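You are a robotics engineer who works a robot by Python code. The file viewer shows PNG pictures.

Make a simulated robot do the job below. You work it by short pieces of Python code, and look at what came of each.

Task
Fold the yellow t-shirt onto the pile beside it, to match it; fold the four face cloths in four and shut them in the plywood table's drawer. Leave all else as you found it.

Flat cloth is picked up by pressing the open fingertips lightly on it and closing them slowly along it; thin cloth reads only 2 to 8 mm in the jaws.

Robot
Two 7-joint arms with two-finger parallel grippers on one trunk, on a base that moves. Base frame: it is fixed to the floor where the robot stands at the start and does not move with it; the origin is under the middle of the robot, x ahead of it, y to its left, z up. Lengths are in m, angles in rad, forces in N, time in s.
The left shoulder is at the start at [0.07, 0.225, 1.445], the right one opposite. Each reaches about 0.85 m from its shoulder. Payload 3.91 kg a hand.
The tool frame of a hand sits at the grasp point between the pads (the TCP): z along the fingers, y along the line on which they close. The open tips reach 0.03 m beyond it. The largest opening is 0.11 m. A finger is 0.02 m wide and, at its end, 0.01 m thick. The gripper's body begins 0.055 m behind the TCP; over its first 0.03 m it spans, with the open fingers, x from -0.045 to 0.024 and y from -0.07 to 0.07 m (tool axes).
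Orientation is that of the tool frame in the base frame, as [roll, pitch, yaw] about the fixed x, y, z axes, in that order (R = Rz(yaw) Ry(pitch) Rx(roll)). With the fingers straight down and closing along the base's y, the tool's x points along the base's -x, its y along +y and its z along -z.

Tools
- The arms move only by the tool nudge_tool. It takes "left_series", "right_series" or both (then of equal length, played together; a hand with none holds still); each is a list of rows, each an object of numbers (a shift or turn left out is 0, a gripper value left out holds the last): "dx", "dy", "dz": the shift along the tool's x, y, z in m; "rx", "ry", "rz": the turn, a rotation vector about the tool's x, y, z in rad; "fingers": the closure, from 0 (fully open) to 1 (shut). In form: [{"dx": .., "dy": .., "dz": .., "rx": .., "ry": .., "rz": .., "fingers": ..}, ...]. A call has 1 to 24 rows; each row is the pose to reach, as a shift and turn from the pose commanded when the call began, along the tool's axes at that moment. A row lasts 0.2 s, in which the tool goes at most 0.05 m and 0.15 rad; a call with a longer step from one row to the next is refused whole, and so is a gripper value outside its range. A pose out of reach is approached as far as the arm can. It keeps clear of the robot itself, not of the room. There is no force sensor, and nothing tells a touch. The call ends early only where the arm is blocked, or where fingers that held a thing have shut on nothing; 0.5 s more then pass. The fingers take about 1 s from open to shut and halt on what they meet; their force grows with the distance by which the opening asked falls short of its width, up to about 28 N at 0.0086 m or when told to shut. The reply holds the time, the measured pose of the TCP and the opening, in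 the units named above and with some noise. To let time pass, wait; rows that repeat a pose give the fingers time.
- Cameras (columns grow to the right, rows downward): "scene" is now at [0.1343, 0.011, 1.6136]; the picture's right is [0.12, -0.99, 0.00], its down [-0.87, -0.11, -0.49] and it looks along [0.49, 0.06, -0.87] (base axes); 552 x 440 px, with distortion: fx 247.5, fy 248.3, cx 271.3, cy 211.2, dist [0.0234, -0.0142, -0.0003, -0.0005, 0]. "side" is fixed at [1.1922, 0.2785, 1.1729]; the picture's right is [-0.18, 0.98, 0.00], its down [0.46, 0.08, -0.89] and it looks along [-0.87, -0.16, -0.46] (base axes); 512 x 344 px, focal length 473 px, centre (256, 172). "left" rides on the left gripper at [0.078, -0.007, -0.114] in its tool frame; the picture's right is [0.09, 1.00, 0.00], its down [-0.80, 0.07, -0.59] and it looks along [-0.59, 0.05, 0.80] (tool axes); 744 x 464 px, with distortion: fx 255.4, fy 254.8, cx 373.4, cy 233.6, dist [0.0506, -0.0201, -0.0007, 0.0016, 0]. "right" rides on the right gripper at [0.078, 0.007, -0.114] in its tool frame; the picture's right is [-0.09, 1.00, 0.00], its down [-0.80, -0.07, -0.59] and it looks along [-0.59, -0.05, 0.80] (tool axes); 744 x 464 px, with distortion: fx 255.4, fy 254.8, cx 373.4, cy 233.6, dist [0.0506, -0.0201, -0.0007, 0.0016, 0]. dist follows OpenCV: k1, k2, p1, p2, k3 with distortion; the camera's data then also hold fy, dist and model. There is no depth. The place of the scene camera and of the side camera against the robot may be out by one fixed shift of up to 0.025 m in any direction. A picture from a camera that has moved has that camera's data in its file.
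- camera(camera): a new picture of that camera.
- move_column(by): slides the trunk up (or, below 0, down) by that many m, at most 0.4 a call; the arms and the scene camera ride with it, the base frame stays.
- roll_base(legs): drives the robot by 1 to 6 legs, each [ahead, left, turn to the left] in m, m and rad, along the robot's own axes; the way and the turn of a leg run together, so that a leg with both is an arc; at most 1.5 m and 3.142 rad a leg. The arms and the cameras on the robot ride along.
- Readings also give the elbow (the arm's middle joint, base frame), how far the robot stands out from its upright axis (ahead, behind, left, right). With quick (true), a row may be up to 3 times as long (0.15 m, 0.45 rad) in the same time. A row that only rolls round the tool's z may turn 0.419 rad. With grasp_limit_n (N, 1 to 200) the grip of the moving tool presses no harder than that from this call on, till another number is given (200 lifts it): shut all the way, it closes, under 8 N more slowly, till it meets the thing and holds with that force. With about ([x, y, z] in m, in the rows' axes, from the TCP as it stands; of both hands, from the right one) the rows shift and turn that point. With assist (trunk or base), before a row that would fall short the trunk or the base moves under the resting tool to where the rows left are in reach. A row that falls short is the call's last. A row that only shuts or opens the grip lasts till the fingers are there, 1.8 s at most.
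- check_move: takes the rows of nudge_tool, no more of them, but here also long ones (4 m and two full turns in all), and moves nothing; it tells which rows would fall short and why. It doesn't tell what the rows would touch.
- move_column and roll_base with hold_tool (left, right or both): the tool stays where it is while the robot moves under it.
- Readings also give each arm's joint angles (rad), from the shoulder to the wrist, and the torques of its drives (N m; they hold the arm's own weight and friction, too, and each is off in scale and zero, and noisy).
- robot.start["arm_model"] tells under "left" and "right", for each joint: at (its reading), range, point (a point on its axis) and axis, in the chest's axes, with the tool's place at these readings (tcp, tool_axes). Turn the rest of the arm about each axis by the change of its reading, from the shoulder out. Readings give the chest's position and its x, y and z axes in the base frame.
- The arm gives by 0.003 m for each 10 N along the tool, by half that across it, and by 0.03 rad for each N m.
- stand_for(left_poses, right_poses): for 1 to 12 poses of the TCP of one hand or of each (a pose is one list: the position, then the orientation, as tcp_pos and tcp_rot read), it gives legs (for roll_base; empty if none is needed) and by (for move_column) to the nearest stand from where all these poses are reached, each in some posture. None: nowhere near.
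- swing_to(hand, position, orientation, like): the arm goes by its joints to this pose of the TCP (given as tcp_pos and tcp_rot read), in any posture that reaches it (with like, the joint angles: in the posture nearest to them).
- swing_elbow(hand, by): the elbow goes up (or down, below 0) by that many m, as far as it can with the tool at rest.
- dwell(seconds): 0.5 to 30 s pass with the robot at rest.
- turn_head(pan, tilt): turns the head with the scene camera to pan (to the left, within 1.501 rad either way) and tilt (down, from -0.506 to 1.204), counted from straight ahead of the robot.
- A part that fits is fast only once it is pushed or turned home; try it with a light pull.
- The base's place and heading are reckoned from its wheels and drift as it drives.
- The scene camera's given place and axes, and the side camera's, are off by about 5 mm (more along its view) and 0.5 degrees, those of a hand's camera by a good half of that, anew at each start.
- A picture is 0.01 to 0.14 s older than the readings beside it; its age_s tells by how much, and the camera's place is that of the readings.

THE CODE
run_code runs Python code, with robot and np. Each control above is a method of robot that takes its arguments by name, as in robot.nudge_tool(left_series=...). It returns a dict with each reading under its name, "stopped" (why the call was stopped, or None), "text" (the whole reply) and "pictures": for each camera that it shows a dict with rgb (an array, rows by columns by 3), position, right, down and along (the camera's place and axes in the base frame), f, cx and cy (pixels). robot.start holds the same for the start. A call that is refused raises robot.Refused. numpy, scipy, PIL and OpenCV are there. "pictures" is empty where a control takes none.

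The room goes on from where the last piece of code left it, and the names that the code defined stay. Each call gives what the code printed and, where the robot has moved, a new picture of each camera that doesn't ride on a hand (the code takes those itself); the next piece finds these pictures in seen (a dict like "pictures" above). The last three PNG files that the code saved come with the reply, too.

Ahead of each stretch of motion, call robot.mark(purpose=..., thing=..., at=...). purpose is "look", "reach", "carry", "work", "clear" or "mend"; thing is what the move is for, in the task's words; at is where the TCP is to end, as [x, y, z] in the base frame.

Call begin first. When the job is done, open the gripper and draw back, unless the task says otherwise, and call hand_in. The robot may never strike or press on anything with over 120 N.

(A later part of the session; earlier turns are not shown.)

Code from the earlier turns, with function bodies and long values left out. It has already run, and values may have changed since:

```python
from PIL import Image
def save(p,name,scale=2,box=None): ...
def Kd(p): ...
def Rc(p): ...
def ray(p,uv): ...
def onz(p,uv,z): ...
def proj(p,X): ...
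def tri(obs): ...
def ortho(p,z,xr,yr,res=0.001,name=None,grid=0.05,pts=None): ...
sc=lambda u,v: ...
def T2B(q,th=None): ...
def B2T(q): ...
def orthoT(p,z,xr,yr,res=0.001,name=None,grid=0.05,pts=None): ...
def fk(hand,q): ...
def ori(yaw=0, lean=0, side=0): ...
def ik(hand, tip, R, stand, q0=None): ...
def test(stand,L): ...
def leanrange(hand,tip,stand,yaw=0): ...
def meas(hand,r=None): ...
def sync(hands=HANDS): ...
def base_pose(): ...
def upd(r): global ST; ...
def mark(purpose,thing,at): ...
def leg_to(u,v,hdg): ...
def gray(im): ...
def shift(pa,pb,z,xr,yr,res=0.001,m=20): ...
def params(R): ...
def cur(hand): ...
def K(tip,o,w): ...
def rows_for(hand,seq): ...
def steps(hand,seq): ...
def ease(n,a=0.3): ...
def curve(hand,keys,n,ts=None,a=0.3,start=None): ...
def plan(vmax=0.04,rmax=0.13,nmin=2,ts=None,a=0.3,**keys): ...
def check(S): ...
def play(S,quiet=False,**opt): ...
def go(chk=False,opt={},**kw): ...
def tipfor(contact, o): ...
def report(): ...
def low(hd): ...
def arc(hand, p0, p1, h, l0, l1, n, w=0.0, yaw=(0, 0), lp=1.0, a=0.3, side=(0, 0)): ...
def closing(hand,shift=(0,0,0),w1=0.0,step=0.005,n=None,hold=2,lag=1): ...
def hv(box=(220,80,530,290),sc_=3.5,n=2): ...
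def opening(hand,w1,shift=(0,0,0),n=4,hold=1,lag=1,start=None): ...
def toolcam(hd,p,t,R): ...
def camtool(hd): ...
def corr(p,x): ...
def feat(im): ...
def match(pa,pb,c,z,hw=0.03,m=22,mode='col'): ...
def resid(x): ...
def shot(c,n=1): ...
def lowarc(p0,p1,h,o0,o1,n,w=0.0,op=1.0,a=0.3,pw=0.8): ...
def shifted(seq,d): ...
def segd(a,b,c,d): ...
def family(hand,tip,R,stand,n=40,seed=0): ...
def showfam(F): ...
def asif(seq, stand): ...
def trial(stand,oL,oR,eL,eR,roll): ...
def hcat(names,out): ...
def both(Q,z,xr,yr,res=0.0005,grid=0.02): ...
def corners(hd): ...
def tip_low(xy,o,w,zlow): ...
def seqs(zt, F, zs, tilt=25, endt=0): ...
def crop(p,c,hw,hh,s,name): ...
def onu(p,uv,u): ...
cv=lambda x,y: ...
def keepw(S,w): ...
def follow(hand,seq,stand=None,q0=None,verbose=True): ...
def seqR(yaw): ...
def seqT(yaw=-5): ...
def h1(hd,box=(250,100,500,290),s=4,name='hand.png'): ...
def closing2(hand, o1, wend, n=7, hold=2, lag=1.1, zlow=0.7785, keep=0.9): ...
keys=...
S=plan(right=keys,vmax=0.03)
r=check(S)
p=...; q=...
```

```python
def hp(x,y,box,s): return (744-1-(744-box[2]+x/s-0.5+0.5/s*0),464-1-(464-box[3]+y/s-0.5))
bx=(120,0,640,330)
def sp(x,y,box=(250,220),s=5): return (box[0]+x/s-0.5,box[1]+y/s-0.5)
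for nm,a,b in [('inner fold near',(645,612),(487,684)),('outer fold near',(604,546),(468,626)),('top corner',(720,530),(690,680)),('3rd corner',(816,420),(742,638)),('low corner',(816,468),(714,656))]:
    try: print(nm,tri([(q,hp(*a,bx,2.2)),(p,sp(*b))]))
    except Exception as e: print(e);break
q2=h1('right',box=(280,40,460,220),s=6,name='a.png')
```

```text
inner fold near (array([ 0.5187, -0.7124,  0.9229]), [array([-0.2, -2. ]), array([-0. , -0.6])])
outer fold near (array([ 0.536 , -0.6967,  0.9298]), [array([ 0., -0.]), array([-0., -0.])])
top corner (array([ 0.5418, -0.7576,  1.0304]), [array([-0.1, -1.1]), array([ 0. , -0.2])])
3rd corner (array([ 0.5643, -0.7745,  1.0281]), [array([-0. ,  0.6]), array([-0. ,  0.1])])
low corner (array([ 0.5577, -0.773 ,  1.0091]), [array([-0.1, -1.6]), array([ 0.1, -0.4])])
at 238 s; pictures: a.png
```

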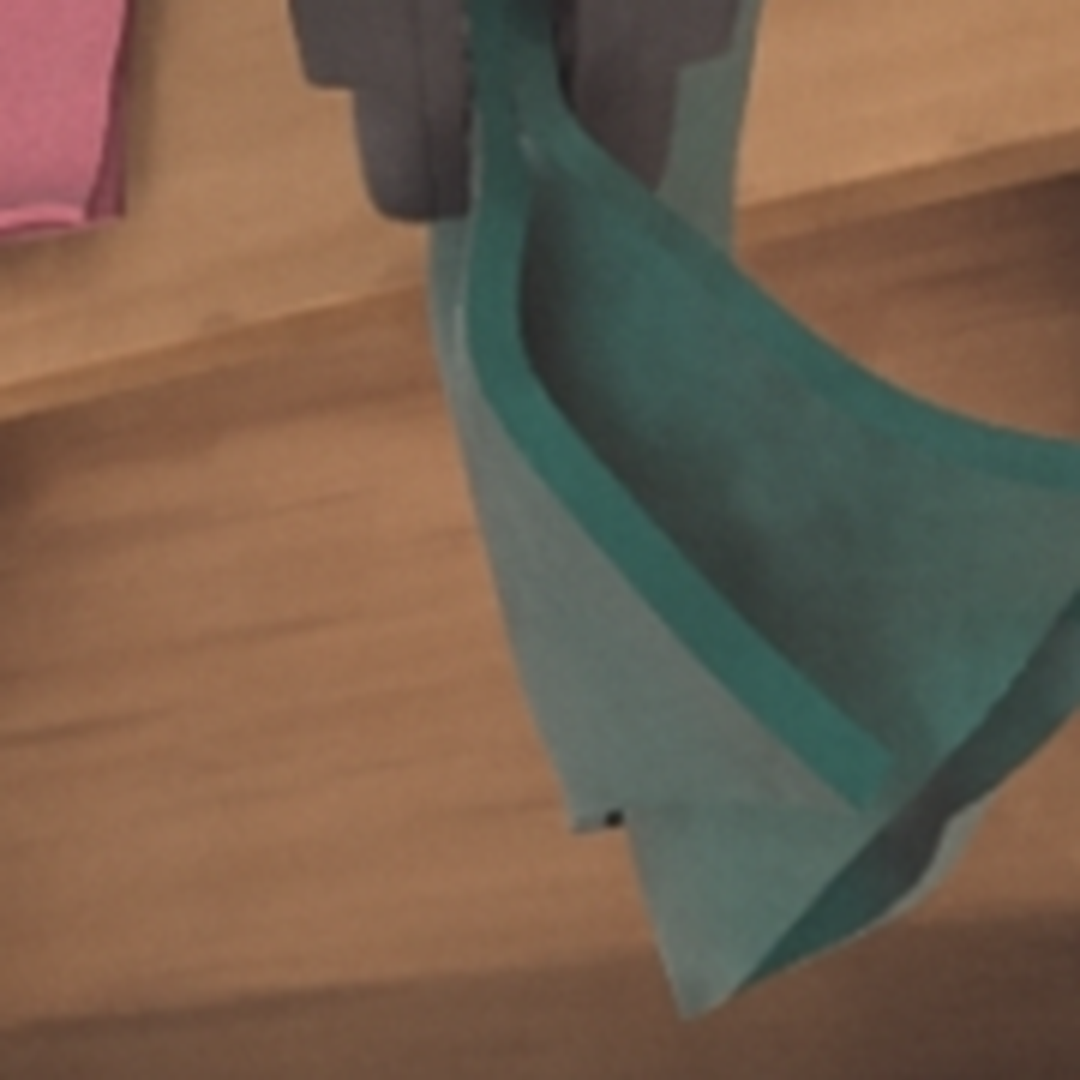

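```python
def onv(p,uv,v):
    d=B2T(ray(p,uv)[0]);o=B2T(p['position']);return o+d*(v-o[1])/d[1]
qq=shot('right',4)
for z in (0.74,0.65):
    orthoT(qq,z,(0.22,0.60),(-1.02,-0.38),0.0007,'/tmp/%d.bmp'%int(z*100),0.02)
I=Image.new('RGB',(Image.open('/tmp/74.bmp').width,2*Image.open('/tmp/74.bmp').height));I.paste(Image.open('/tmp/74.bmp'),(0,0));I.paste(Image.open('/tmp/65.bmp'),(0,I.height//2));I.save('a.png')
print(B2T(qq['position']),B2T(p['position']))
```

```text
[ 0.293  -0.9013  1.1518] [ 0.2855 -0.6515  1.5908]
at 238 s; pictures: a.png
```

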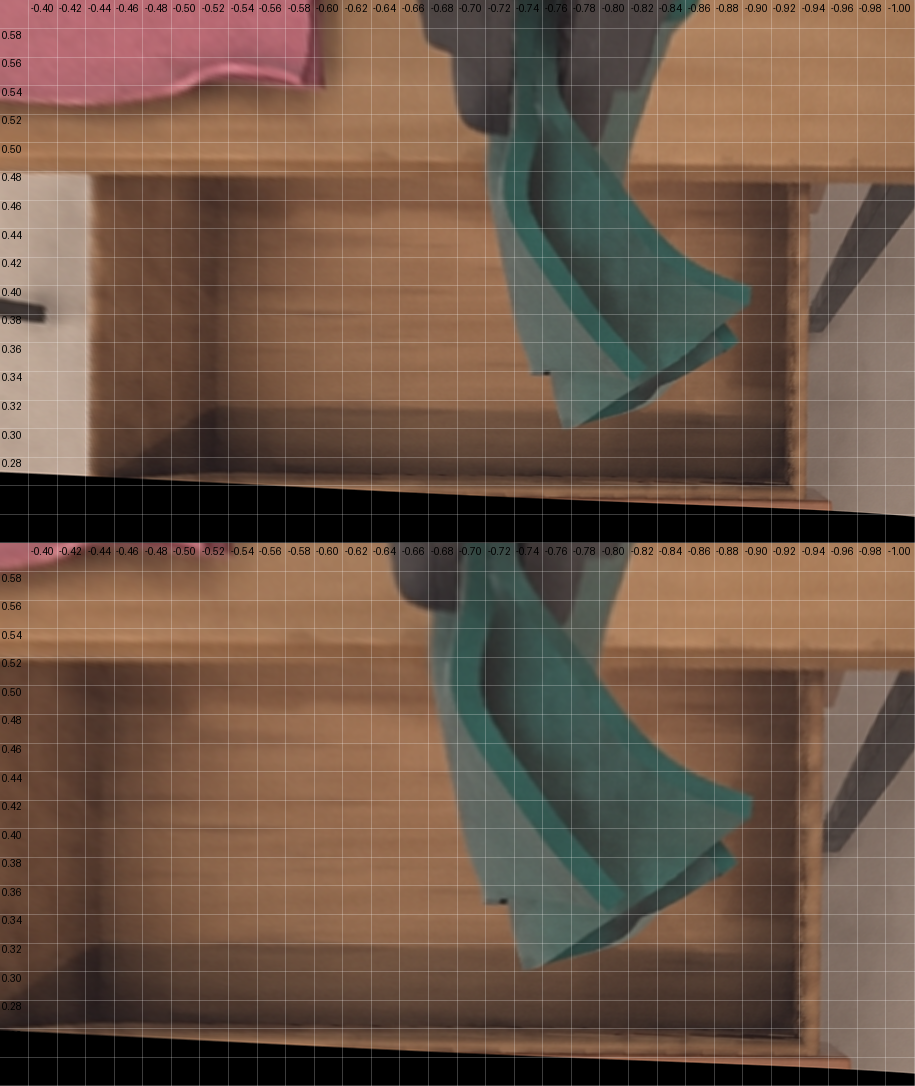

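```python
keys=[K((0.372,-0.775,0.87),(0,0,18),0),K((0.372,-0.752,0.765),(0,0,16),0),K((0.372,-0.798,0.727),(0,0,16),0),K((0.372,-0.833,0.684),(0,0,16),0)]
S=plan(right=keys,vmax=0.03,ts=[0,0.3,0.55,0.77,1]);print(len(S['right']));r=check(S)
if 'every row' in r['text']:
    mark('carry','teal face cloth',(0.372,-0.84,0.713));play(S)
    q=h1('right',box=(120,0,640,330),s=2.2,name='a.png')
    p=shot('scene',3);save(p,'scene.png',5,(230,240,440,390))
```

```text
21
check: every row is in reach
t 242.3 stopped None base [ 0.1441 -0.6577  0.3304  1.4275]
  left tip [ 0.5648 -0.4326  0.9002] err mm [-0.2 -2.6  0.2] rot err [-0.002  0.004 -0.002] w 0.0351
     q [ 0.031  0.138 -0.38   1.597  1.04  -1.641 -0.67 ] tau [ 8.16 -0.95  1.33  6.94 -0.07  0.15 -0.07] elbow [ 0.2374 -0.3941  1.13  ]
  right tip [ 0.3719 -0.8343  0.684 ] err mm [-0.1 -1.3 -0. ] rot err [ 0.003 -0.002 -0.002] w 0.0081
     q [ 0.091  0.691 -1.168  1.251 -0.431 -0.309  1.496] tau [ 4.92  4.82  2.43  4.59 -0.22  0.2   0.1 ] elbow [ 0.2429 -1.0555  1.187 ]
at 242 s; pictures: scene, side, a.png, scene.png
```

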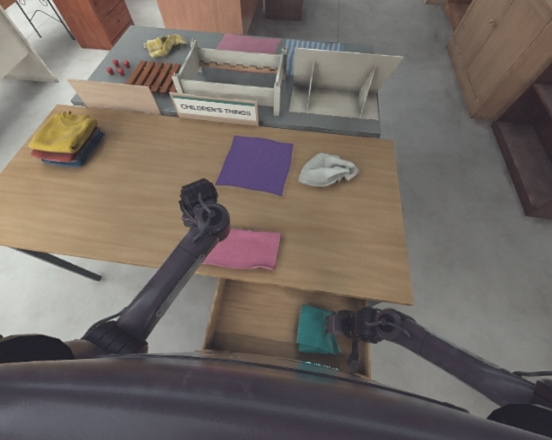

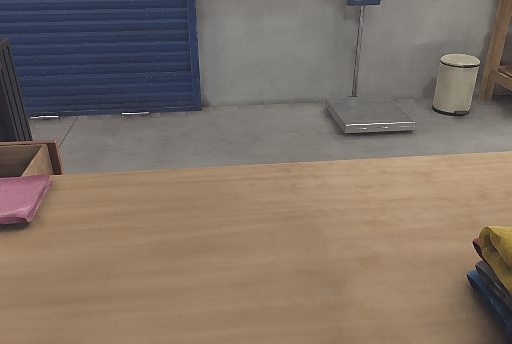

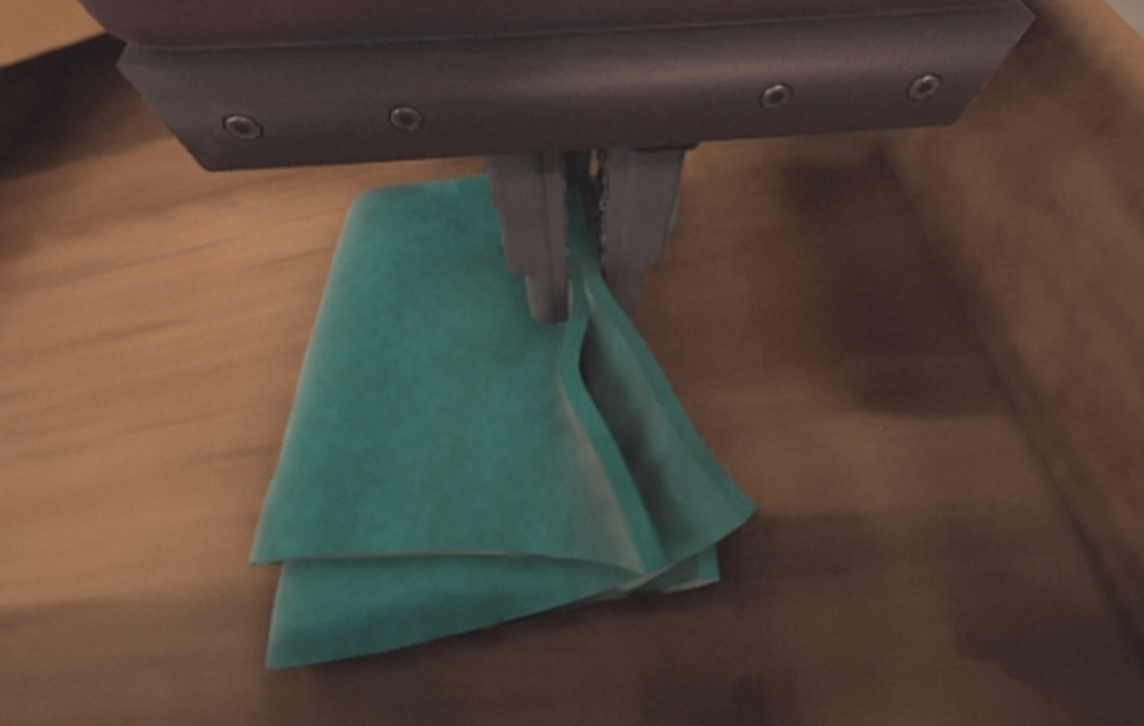

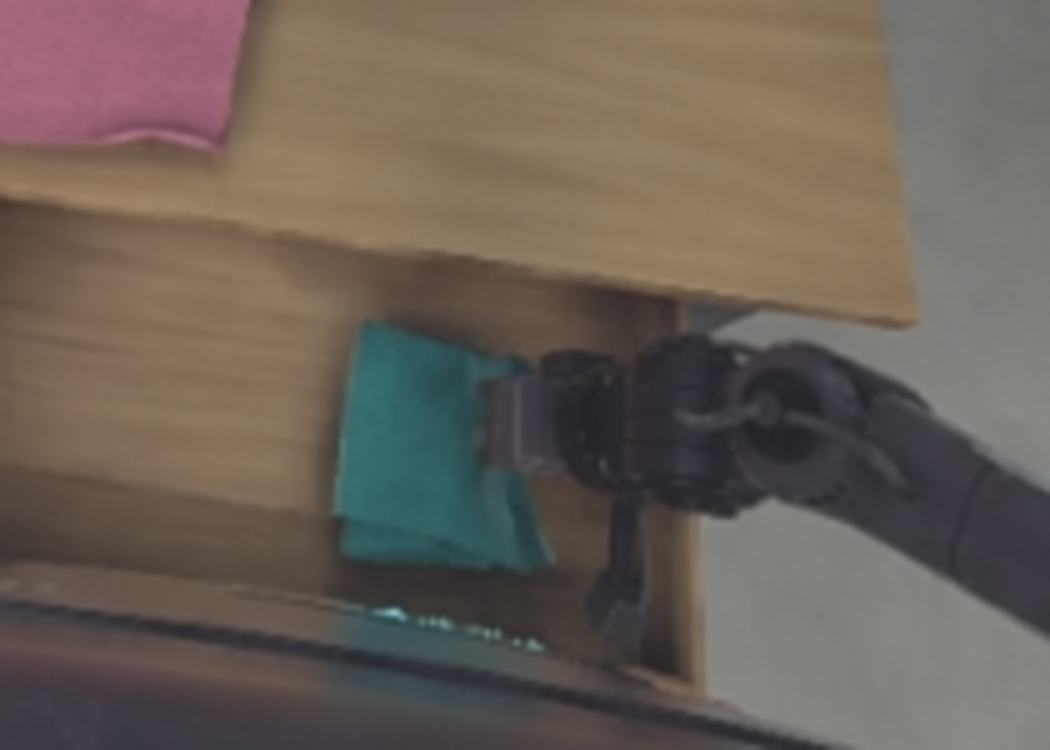

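```python
mark('clear','teal face cloth',(0.372,-0.86,0.75))
a=opening('right',0.042,shift=(0,-0.008,0.006),n=4,hold=0,lag=1)
for k in a: k[6]=max(k[6],0.014)
b_=curve('right',[K((0.372,-0.848,0.70),(0,0,12),0.042),K((0.372,-0.852,0.725),(0,0,8),0.042)],4,start=a[-1])
play({'right':a+b_})
q=h1('right',box=(120,0,640,330),s=2.2,name='a.png')
orthoT(q,0.668,(0.26,0.50),(-0.94,-0.66),0.0003,'o_right.png',0.02)
```

```text
t 244.8 stopped None base [ 0.1441 -0.6577  0.3304  1.4275]
  left tip [ 0.5647 -0.4327  0.9002] err mm [-0.3 -2.7  0.2] rot err [-0.002  0.004 -0.004] w 0.0351
     q [ 0.031  0.138 -0.38   1.597  1.04  -1.641 -0.668] tau [ 8.71 -0.64  1.59  7.15 -0.02  0.14 -0.08] elbow [ 0.2374 -0.3941  1.13  ]
  right tip [ 0.3713 -0.8534  0.725 ] err mm [-0.7 -1.4  0. ] rot err [ 0.005  0.004 -0.002] w 0.0417
     q [ 0.075  0.798 -1.14   1.485 -0.494 -0.552  1.592] tau [ 4.72  6.31  3.24  5.57 -0.17  0.06  0.14] elbow [ 0.2377 -1.0801  1.206 ]
at 245 s; pictures: scene, side, a.png, o_right.png
```

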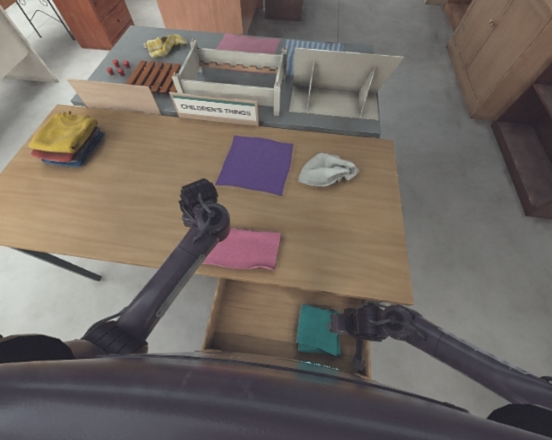

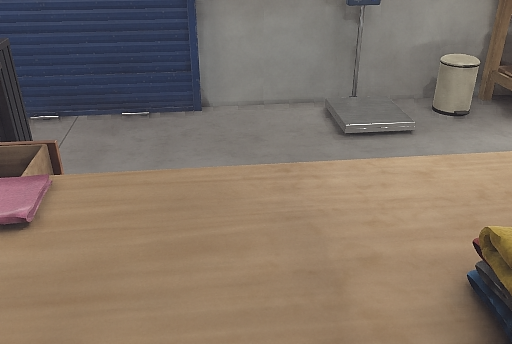

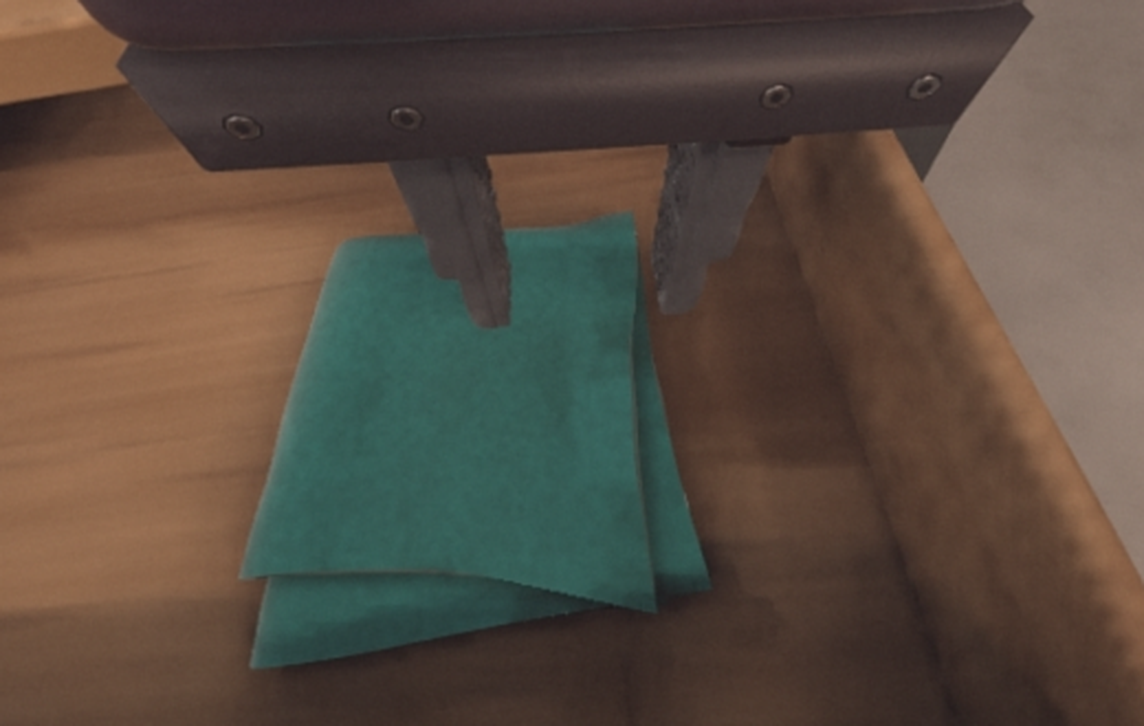

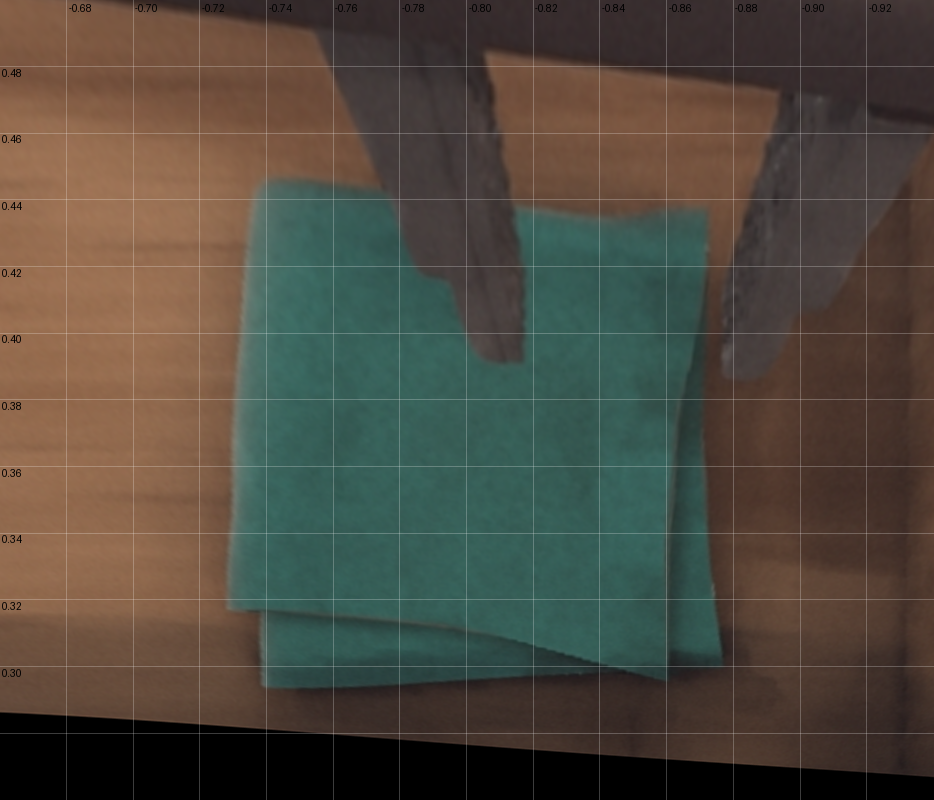

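```python
oP=(0,0,8);w=0.036
S=plan(left=[K((0.57,-0.55,0.865),(0,0,7),w),K((0.573,-0.62,0.812),oP,w)],right=[K((0.385,-0.865,0.835),(0,0,8),0.036),K((0.54,-0.91,0.89),(0,5,5),0.036)],ts=[0,0.45,1],nmin=10)
print(len(S['left']));r=check(S)
if 'every row' in r['text']:
    mark('reach','pink face cloth',(0.573,-0.624,0.842));play(S)
    q=h1('left',box=(200,80,550,330),s=3)
    orthoT(q,0.785,(0.46,0.68),(-0.70,-0.32),0.0004,'o_left.png',0.02)
```

```text
10
check: every row is in reach
t 248.8 stopped None base [ 0.1441 -0.6577  0.3304  1.4273]
  left tip [ 0.5737 -0.6209  0.8114] err mm [ 0.7 -0.9 -0.6] rot err [-0.003  0.002  0.   ] w 0.0351
     q [ 0.188 -0.119 -0.641  1.091  0.466 -1.372  0.192] tau [ 9.18 -6.37  0.22  7.4  -0.03  0.05 -0.14] elbow [ 0.2821 -0.476   1.139 ]
  right tip [ 0.54   -0.9117  0.8895] err mm [ 0.  -1.7 -0.5] rot err [0.001 0.    0.   ] w 0.0377
     q [ 0.379  0.956 -0.876  1.702 -1.089 -0.565  1.895] tau [9.32 7.64 6.4  4.54 0.12 0.07 0.17] elbow [ 0.2934 -1.1142  1.26  ]
at 249 s; pictures: scene, side, hand.png, o_left.png
```

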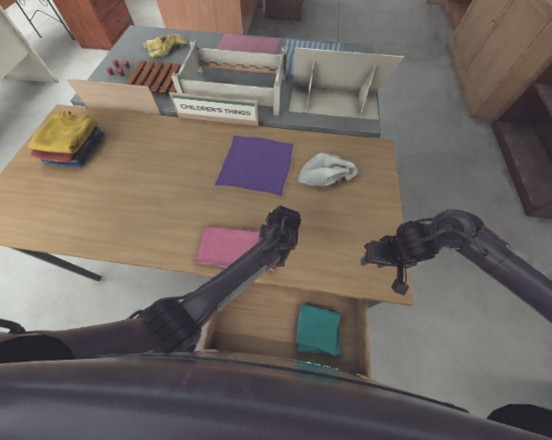

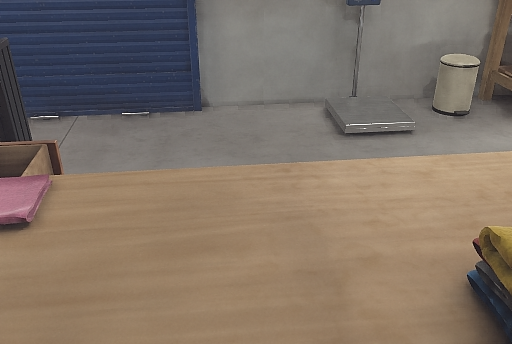

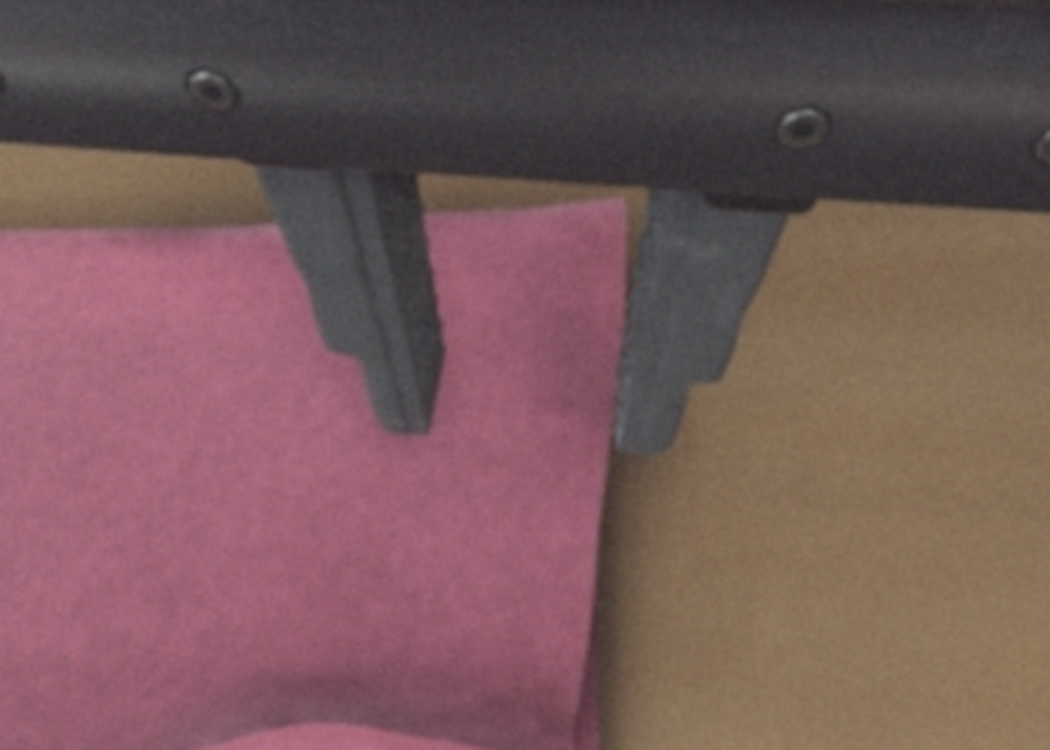

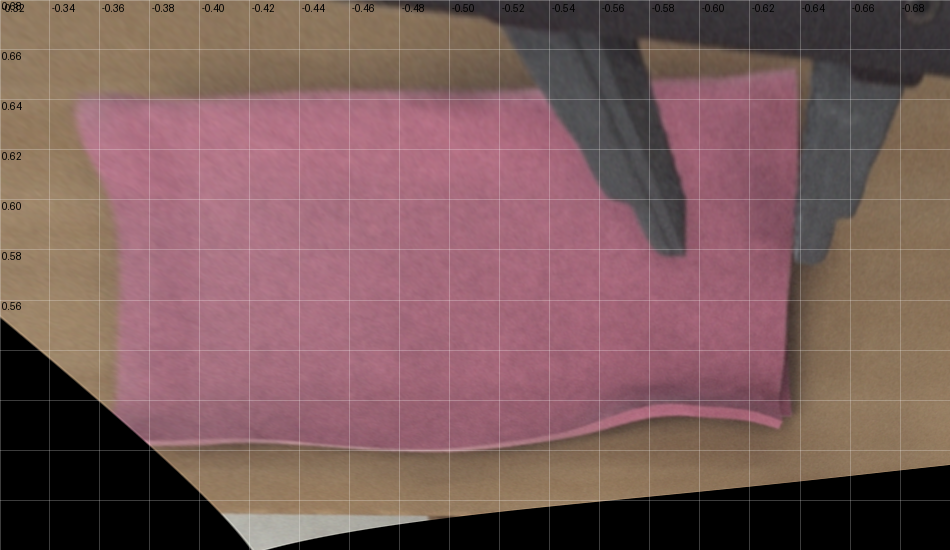

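```python
oP=(-2,0,8)
pL=tip_low((0.574,-0.6225),oP,w,0.7782)
S=plan(left=[K(pL+[0,0,0.012],oP,w),K(pL,oP,w)],ts=[0,0.55,1],nmin=4,a=0.4)
mark('reach','pink face cloth',pL+[0,0,0.03]);play(S,quiet=True);print(corners('left'),meas('left')[0])
q=h1('left',name='a.png')
if min(corners('left'))<0.7815:
    mark('work','pink face cloth',pL+[0,0.012,0.03])
    play({'left':closing('left',shift=(0,0.013,-0.0005),n=6,lag=1.1)})
    q=h1('left',box=(200,60,550,310),s=3)
    orthoT(q,0.785,(0.46,0.68),(-0.70,-0.32),0.0004,'o_left.png',0.02)
```

```text
[np.float64(0.7861), np.float64(0.7801)] [ 0.5746 -0.6242  0.7837]
t 252.7 stopped None base [ 0.1441 -0.6579  0.3304  1.4269]
  left tip [ 0.5757 -0.6137  0.7842] err mm [ 1.7 -4.2  2.9] rot err [-0.002 -0.007 -0.002] w 0.0103
     q [ 0.208 -0.106 -0.621  1.002  0.3   -1.288  0.3  ] tau [ 7.42 -3.14  1.17  4.17  0.18  0.16 -0.08] elbow [ 0.2876 -0.4714  1.14  ]
  right tip [ 0.5395 -0.912   0.8896] err mm [-0.5 -2.  -0.4] rot err [0.001 0.    0.   ] w 0.0377
     q [ 0.38   0.956 -0.876  1.702 -1.091 -0.565  1.897] tau [9.88 6.68 6.44 4.45 0.09 0.06 0.09] elbow [ 0.2934 -1.1142  1.259 ]
at 253 s; pictures: scene, side, a.png, hand.png, o_left.png
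```

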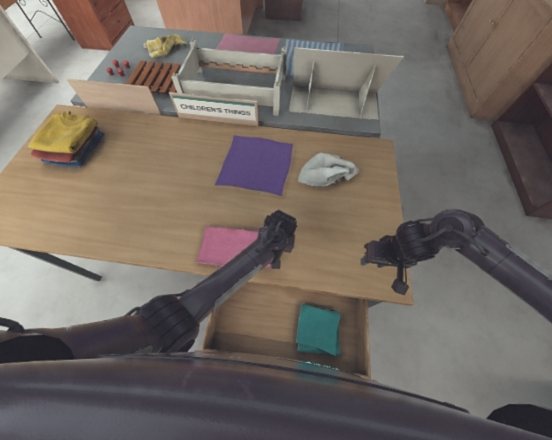

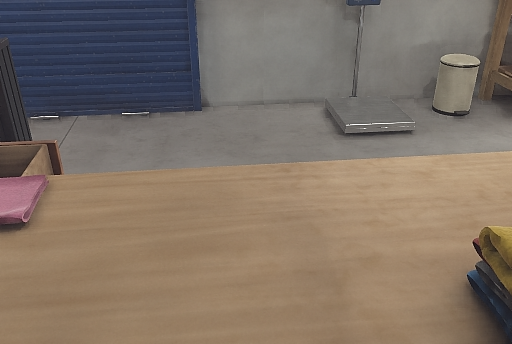

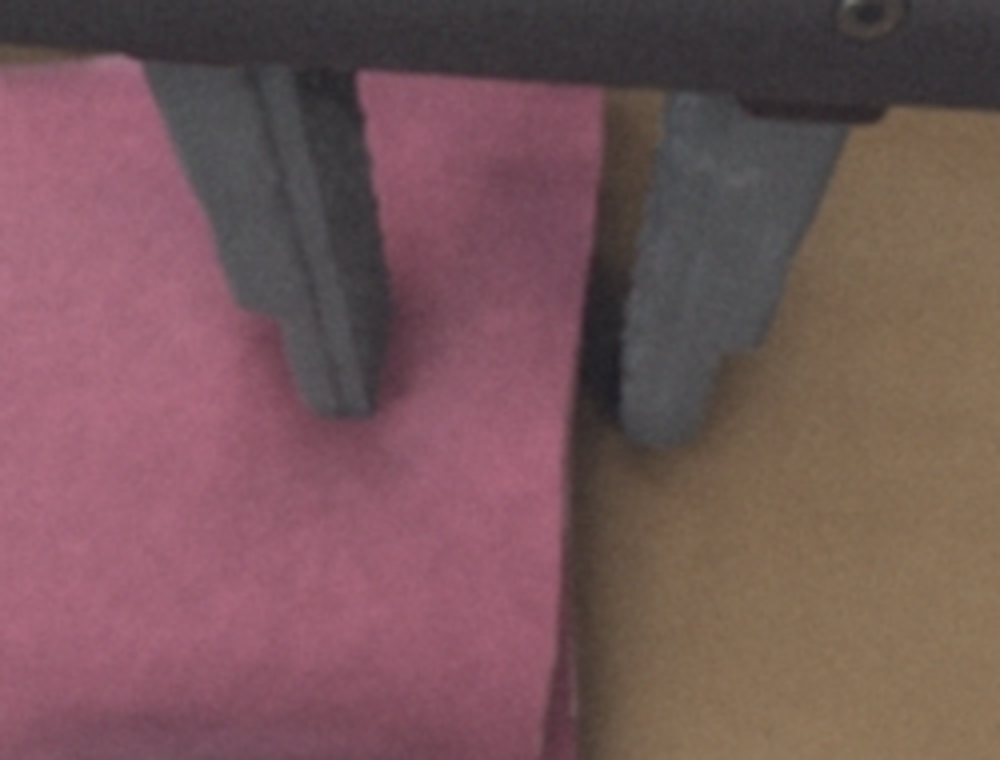

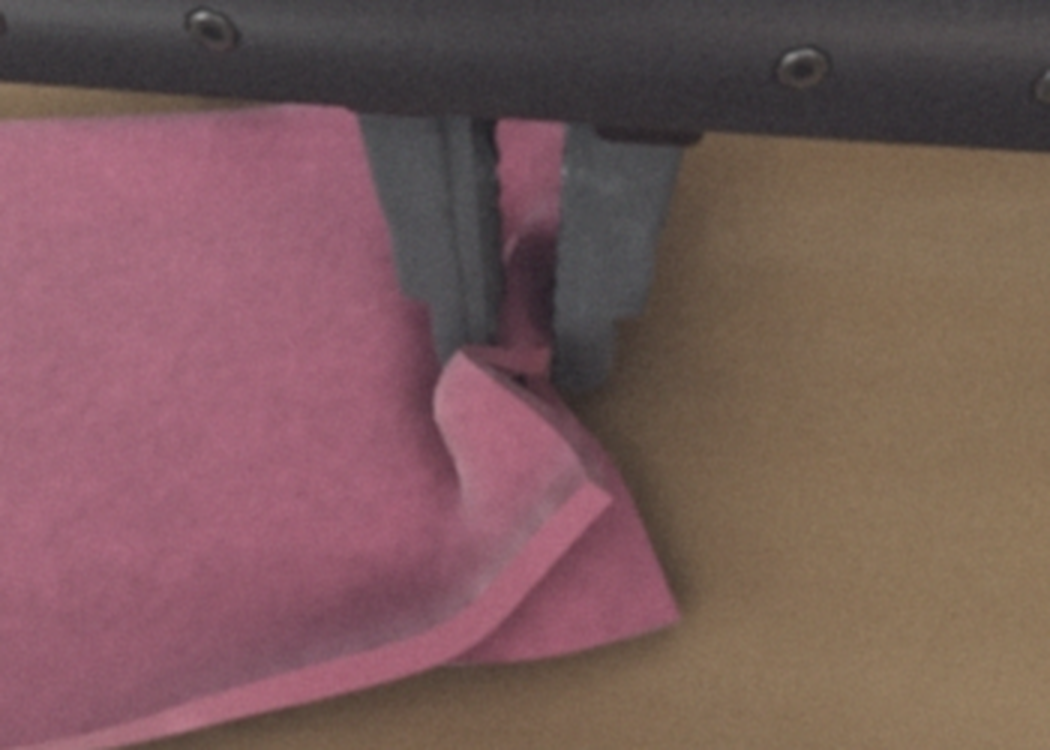

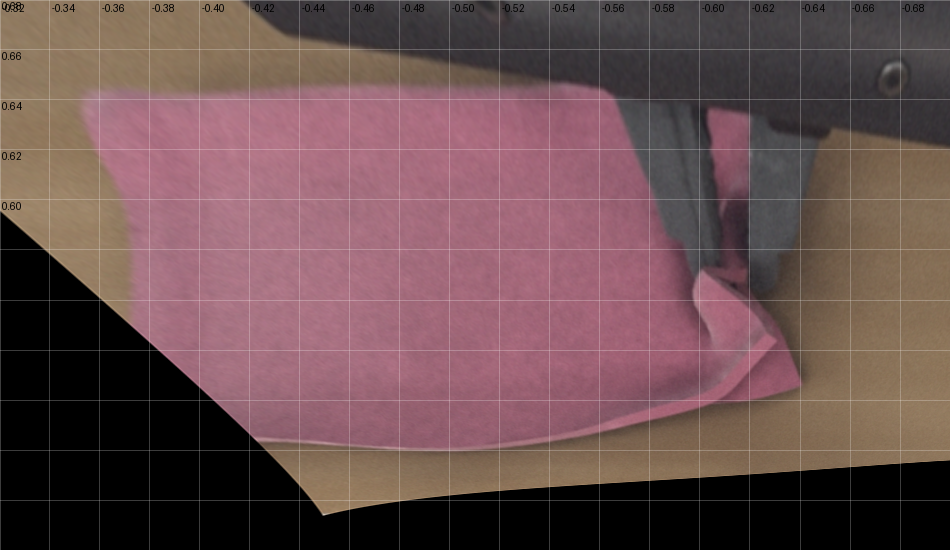

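```python
eL=np.array([0.568,-0.400,0.806])
S={'left':lowarc(cur('left')[:3],eL,0.08,oP,(2,0,-33),15)}
print(steps('left',S['left']));r=check(S)
if 'every row' in r['text']:
    mark('work','pink face cloth',eL+[0,0.016,0.025]);play(S)
    q=h1('left',box=(200,60,550,330),s=3)
    orthoT(q,0.787,(0.46,0.68),(-0.58,-0.30),0.0004,'o_left.png',0.02)
    p=shot('scene',3);save(p,'scene.png',6,(150,190,300,300))
```

```text
(np.float64(0.02235233683949646), np.float64(0.06224780879248767))
check: every row is in reach
t 257.7 stopped None base [ 0.1441 -0.6577  0.3304  1.4273]
  left tip [ 0.5681 -0.4009  0.8063] err mm [ 0.1 -0.9  0.3] rot err [0.003 0.003 0.003] w 0.0097
     q [ 0.281  0.01   0.841  0.876 -1.162 -1.342  0.363] tau [ 9.44  2.73 -0.6   5.76 -0.77  0.24 -0.03] elbow [ 0.3057 -0.41    1.143 ]
  right tip [ 0.5399 -0.9113  0.8896] err mm [-0.1 -1.3 -0.4] rot err [0. 0. 0.] w 0.0377
     q [ 0.377  0.958 -0.876  1.702 -1.089 -0.564  1.894] tau [10.06  6.29  6.48  4.61  0.03  0.04  0.14] elbow [ 0.2931 -1.1151  1.26  ]
at 258 s; pictures: scene, side, hand.png, o_left.png, scene.png
```

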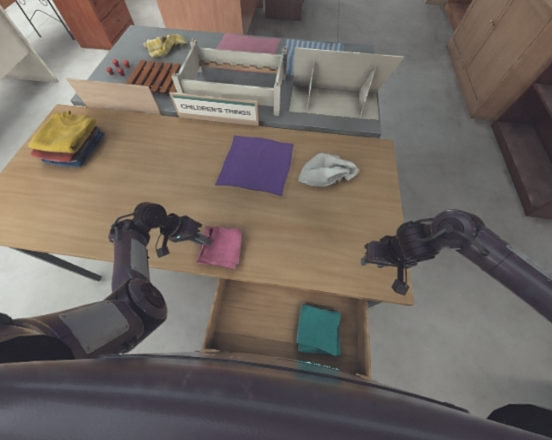

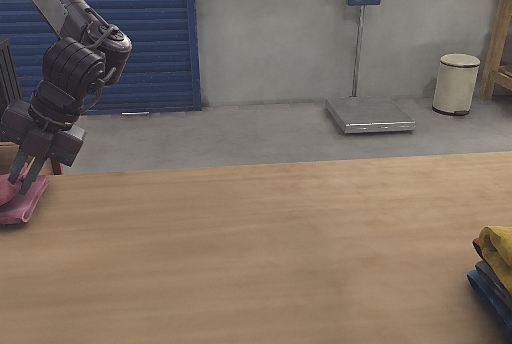

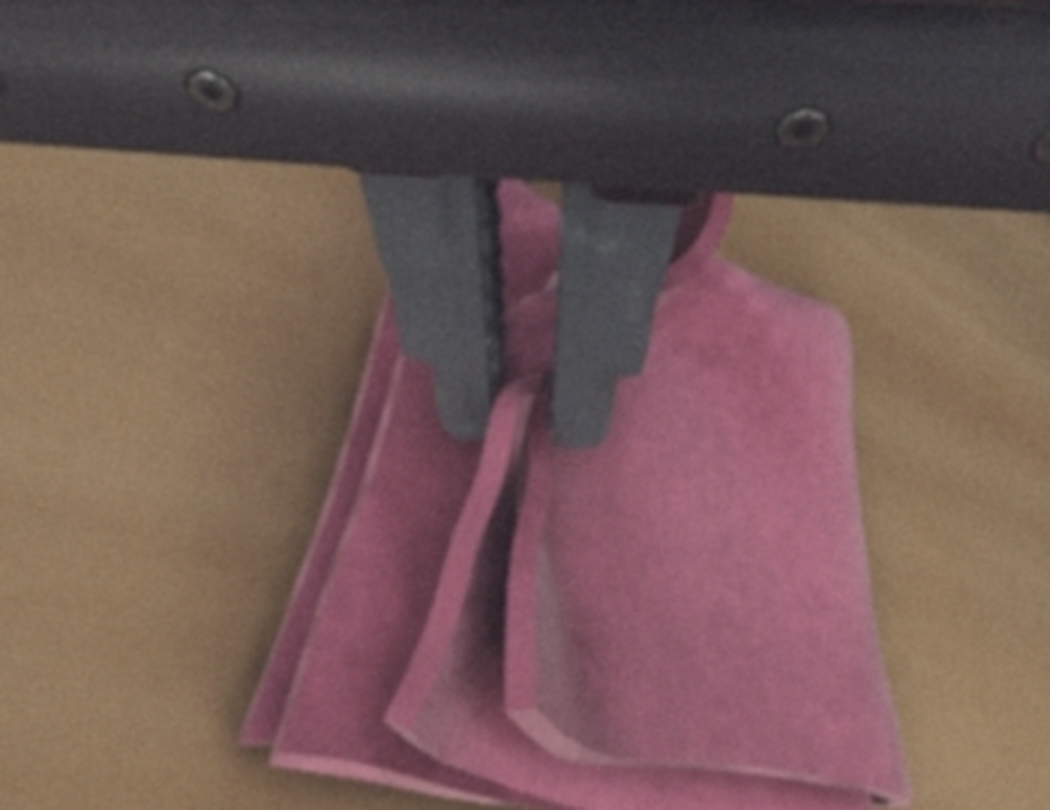

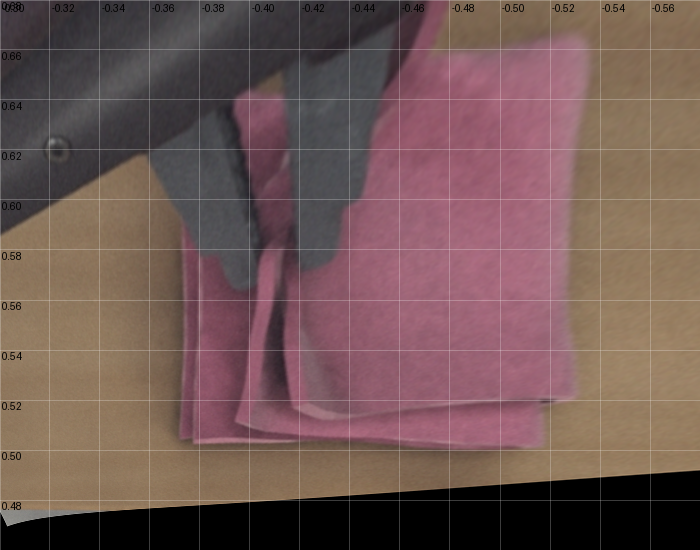

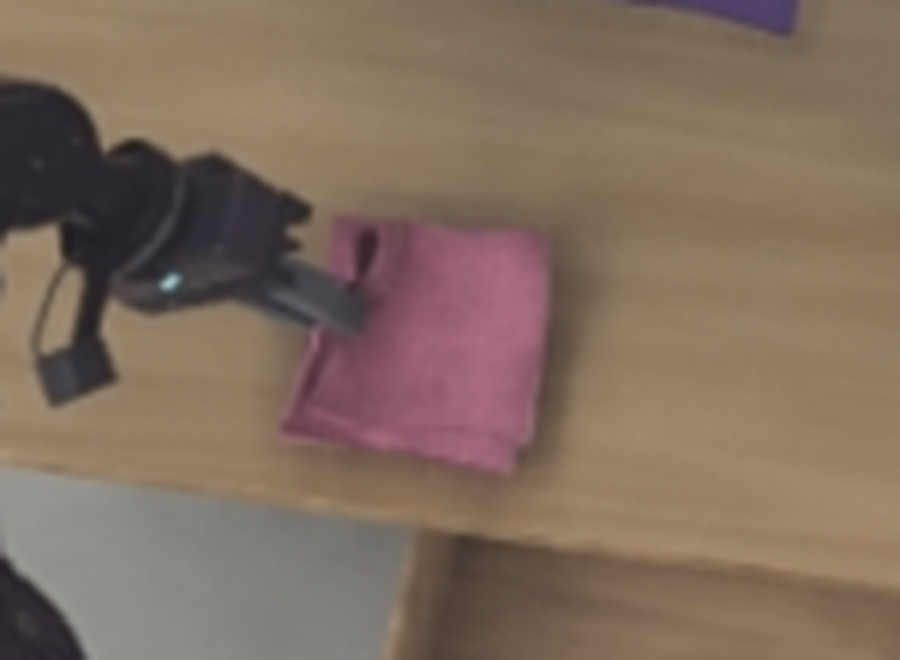

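```python
oC=(0,0,-11.5);w=0.05
a=opening('left',0.028,shift=(0,0.007,0.005),n=3,hold=0,lag=1)
for k in a: k[6]=max(k[6],0.015)
b_=curve('left',[K((0.569,-0.383,0.811),(1,0,-24),0.04),K((0.572,-0.376,0.807),oC,w)],6,start=a[-1])
S={'left':a+b_};r=check(S)
if 'every row' in r['text']:
    mark('reach','pink face cloth',(0.572,-0.37,0.836));play(S);print(corners('left'))
    q=h1('left',box=(200,60,550,330),s=3)
    orthoT(q,0.787,(0.46,0.68),(-0.56,-0.32),0.0003,'o_left.png',0.02)
    ps=shot('side',3);save(ps,'side.png',8,(0,140,100,240))
```

```text
check: every row is in reach
t 260.4 stopped None base [ 0.1441 -0.6577  0.3304  1.4273]
  left tip [ 0.5721 -0.3771  0.8069] err mm [ 0.1 -1.1 -0.1] rot err [0.003 0.003 0.003] w 0.0498
     q [ 0.087  0.061  0.375  1.204 -0.85  -1.292  0.443] tau [ 9.26  3.01  0.31  6.46 -0.26  0.09 -0.12] elbow [ 0.2548 -0.4023  1.131 ]
  right tip [ 0.5398 -0.9113  0.8896] err mm [-0.2 -1.3 -0.4] rot err [0.001 0.    0.   ] w 0.0377
     q [ 0.379  0.958 -0.876  1.702 -1.089 -0.564  1.894] tau [10.27  6.71  6.26  4.26  0.09  0.03  0.14] elbow [ 0.2934 -1.1142  1.26  ]
[np.float64(0.8004), np.float64(0.8117)]
at 260 s; pictures: scene, side, hand.png, o_left.png, side.png
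```

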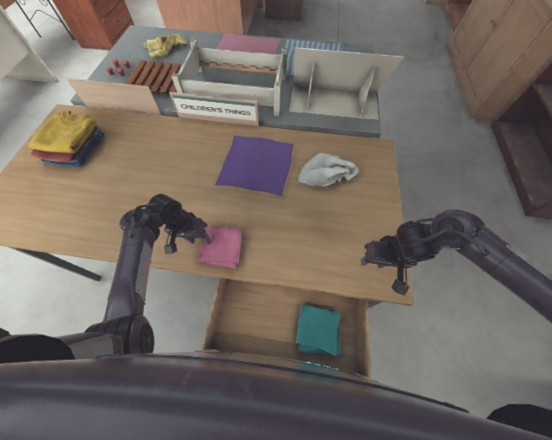

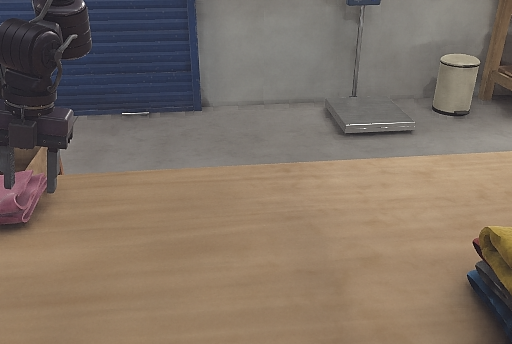

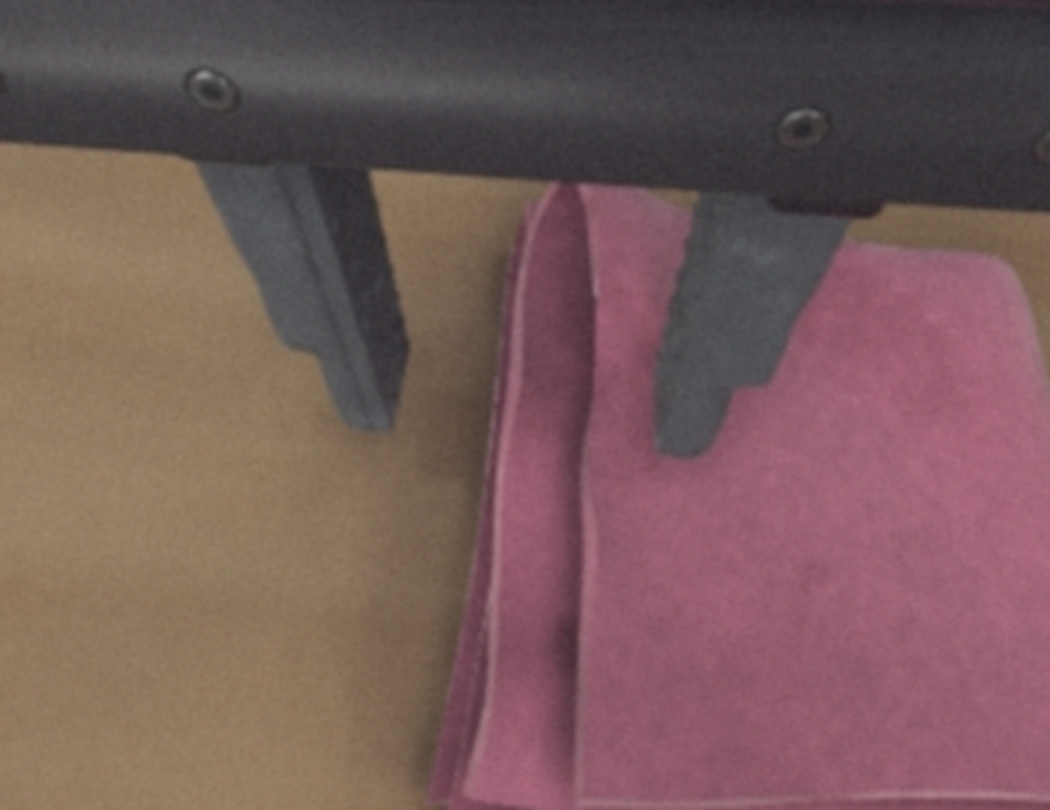

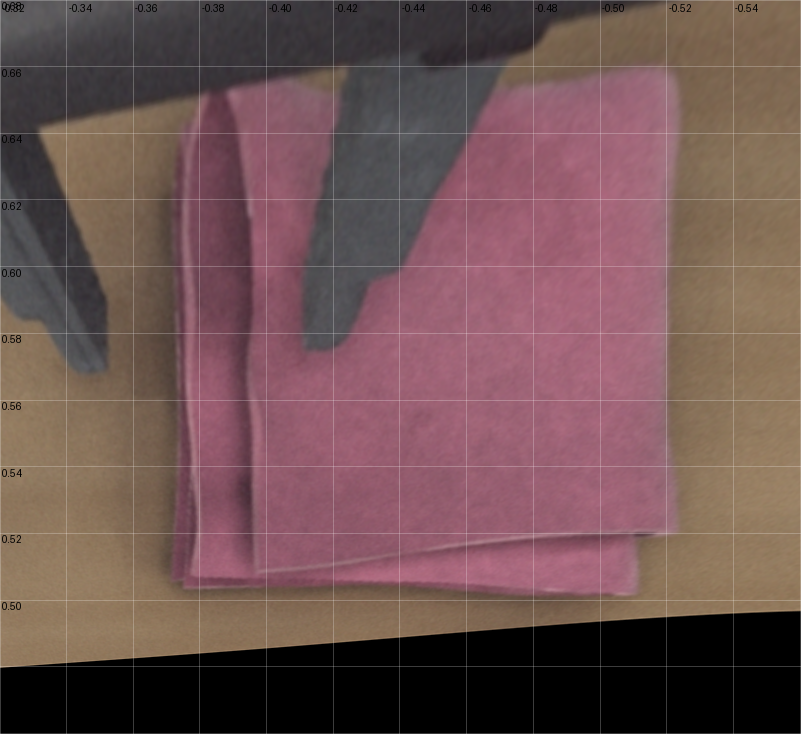

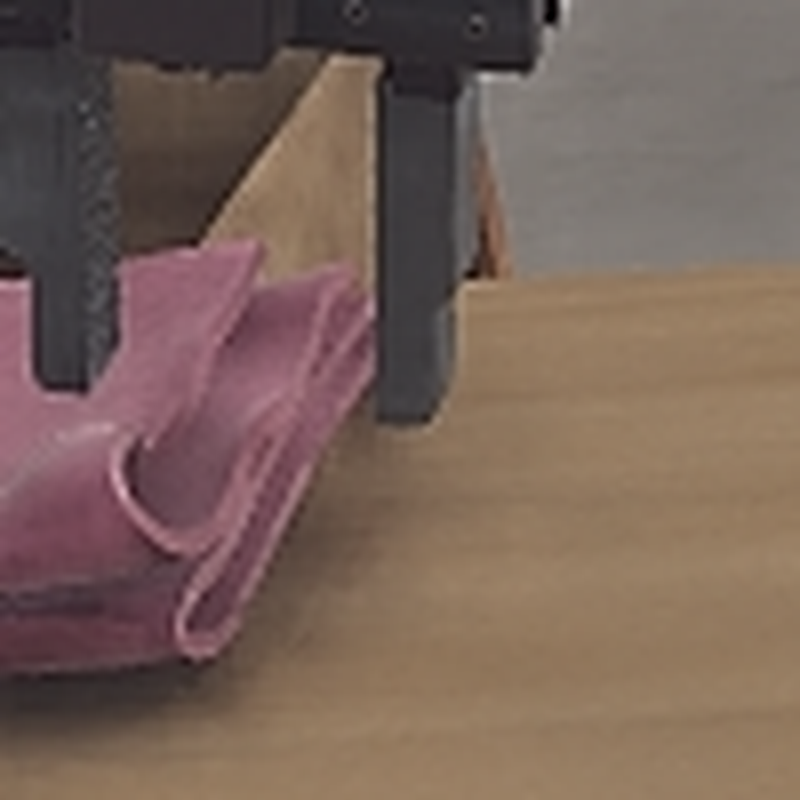

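```python
pL=tip_low((0.573,-0.3925),oC,w,0.7785)
S=plan(left=[K(pL+[0,0.003,0.010],oC,w),K(pL,oC,w)],ts=[0,0.6,1],nmin=4,a=0.4)
mark('reach','pink face cloth',pL+[0,0.006,0.03]);play(S,quiet=True);print(corners('left'),meas('left')[0])
q=h1('left',box=(200,60,550,330),s=3,name='a.png')
if min(corners('left'))<0.7815:
    S={'left':closing2('left',(0,0,-19),0.015,n=7)}
    mark('work','pink face cloth',S['left'][-1][:3]+[0,0.01,0.028]);play(S);print(corners('left'))
    q=h1('left',box=(200,60,550,330),s=3)
    ps=shot('side',3);save(ps,'side.png',8,(0,140,100,240))
```

```text
[np.float64(0.7804), np.float64(0.7918)] [ 0.5728 -0.3932  0.7869]
t 263.8 stopped None base [ 0.1441 -0.6577  0.3304  1.4274]
  left tip [ 0.5747 -0.4063  0.7883] err mm [1.7 1.8 4.8] rot err [ 0.003 -0.004  0.003] w 0.0121
     q [ 0.145  0.04   0.435  1.056 -0.89  -1.215  0.405] tau [ 5.4  -0.41 -1.18  3.33 -0.25  0.46 -0.12] elbow [ 0.2708 -0.4081  1.134 ]
  right tip [ 0.5396 -0.9112  0.8897] err mm [-0.4 -1.2 -0.3] rot err [0.001 0.    0.   ] w 0.0377
     q [ 0.379  0.956 -0.876  1.698 -1.089 -0.562  1.892] tau [9.87 6.96 6.54 4.63 0.11 0.08 0.12] elbow [ 0.2934 -1.1142  1.26  ]
[np.float64(0.7837), np.float64(0.7902)]
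at 264 s; pictures: scene, side, a.png, hand.png, side.png
```

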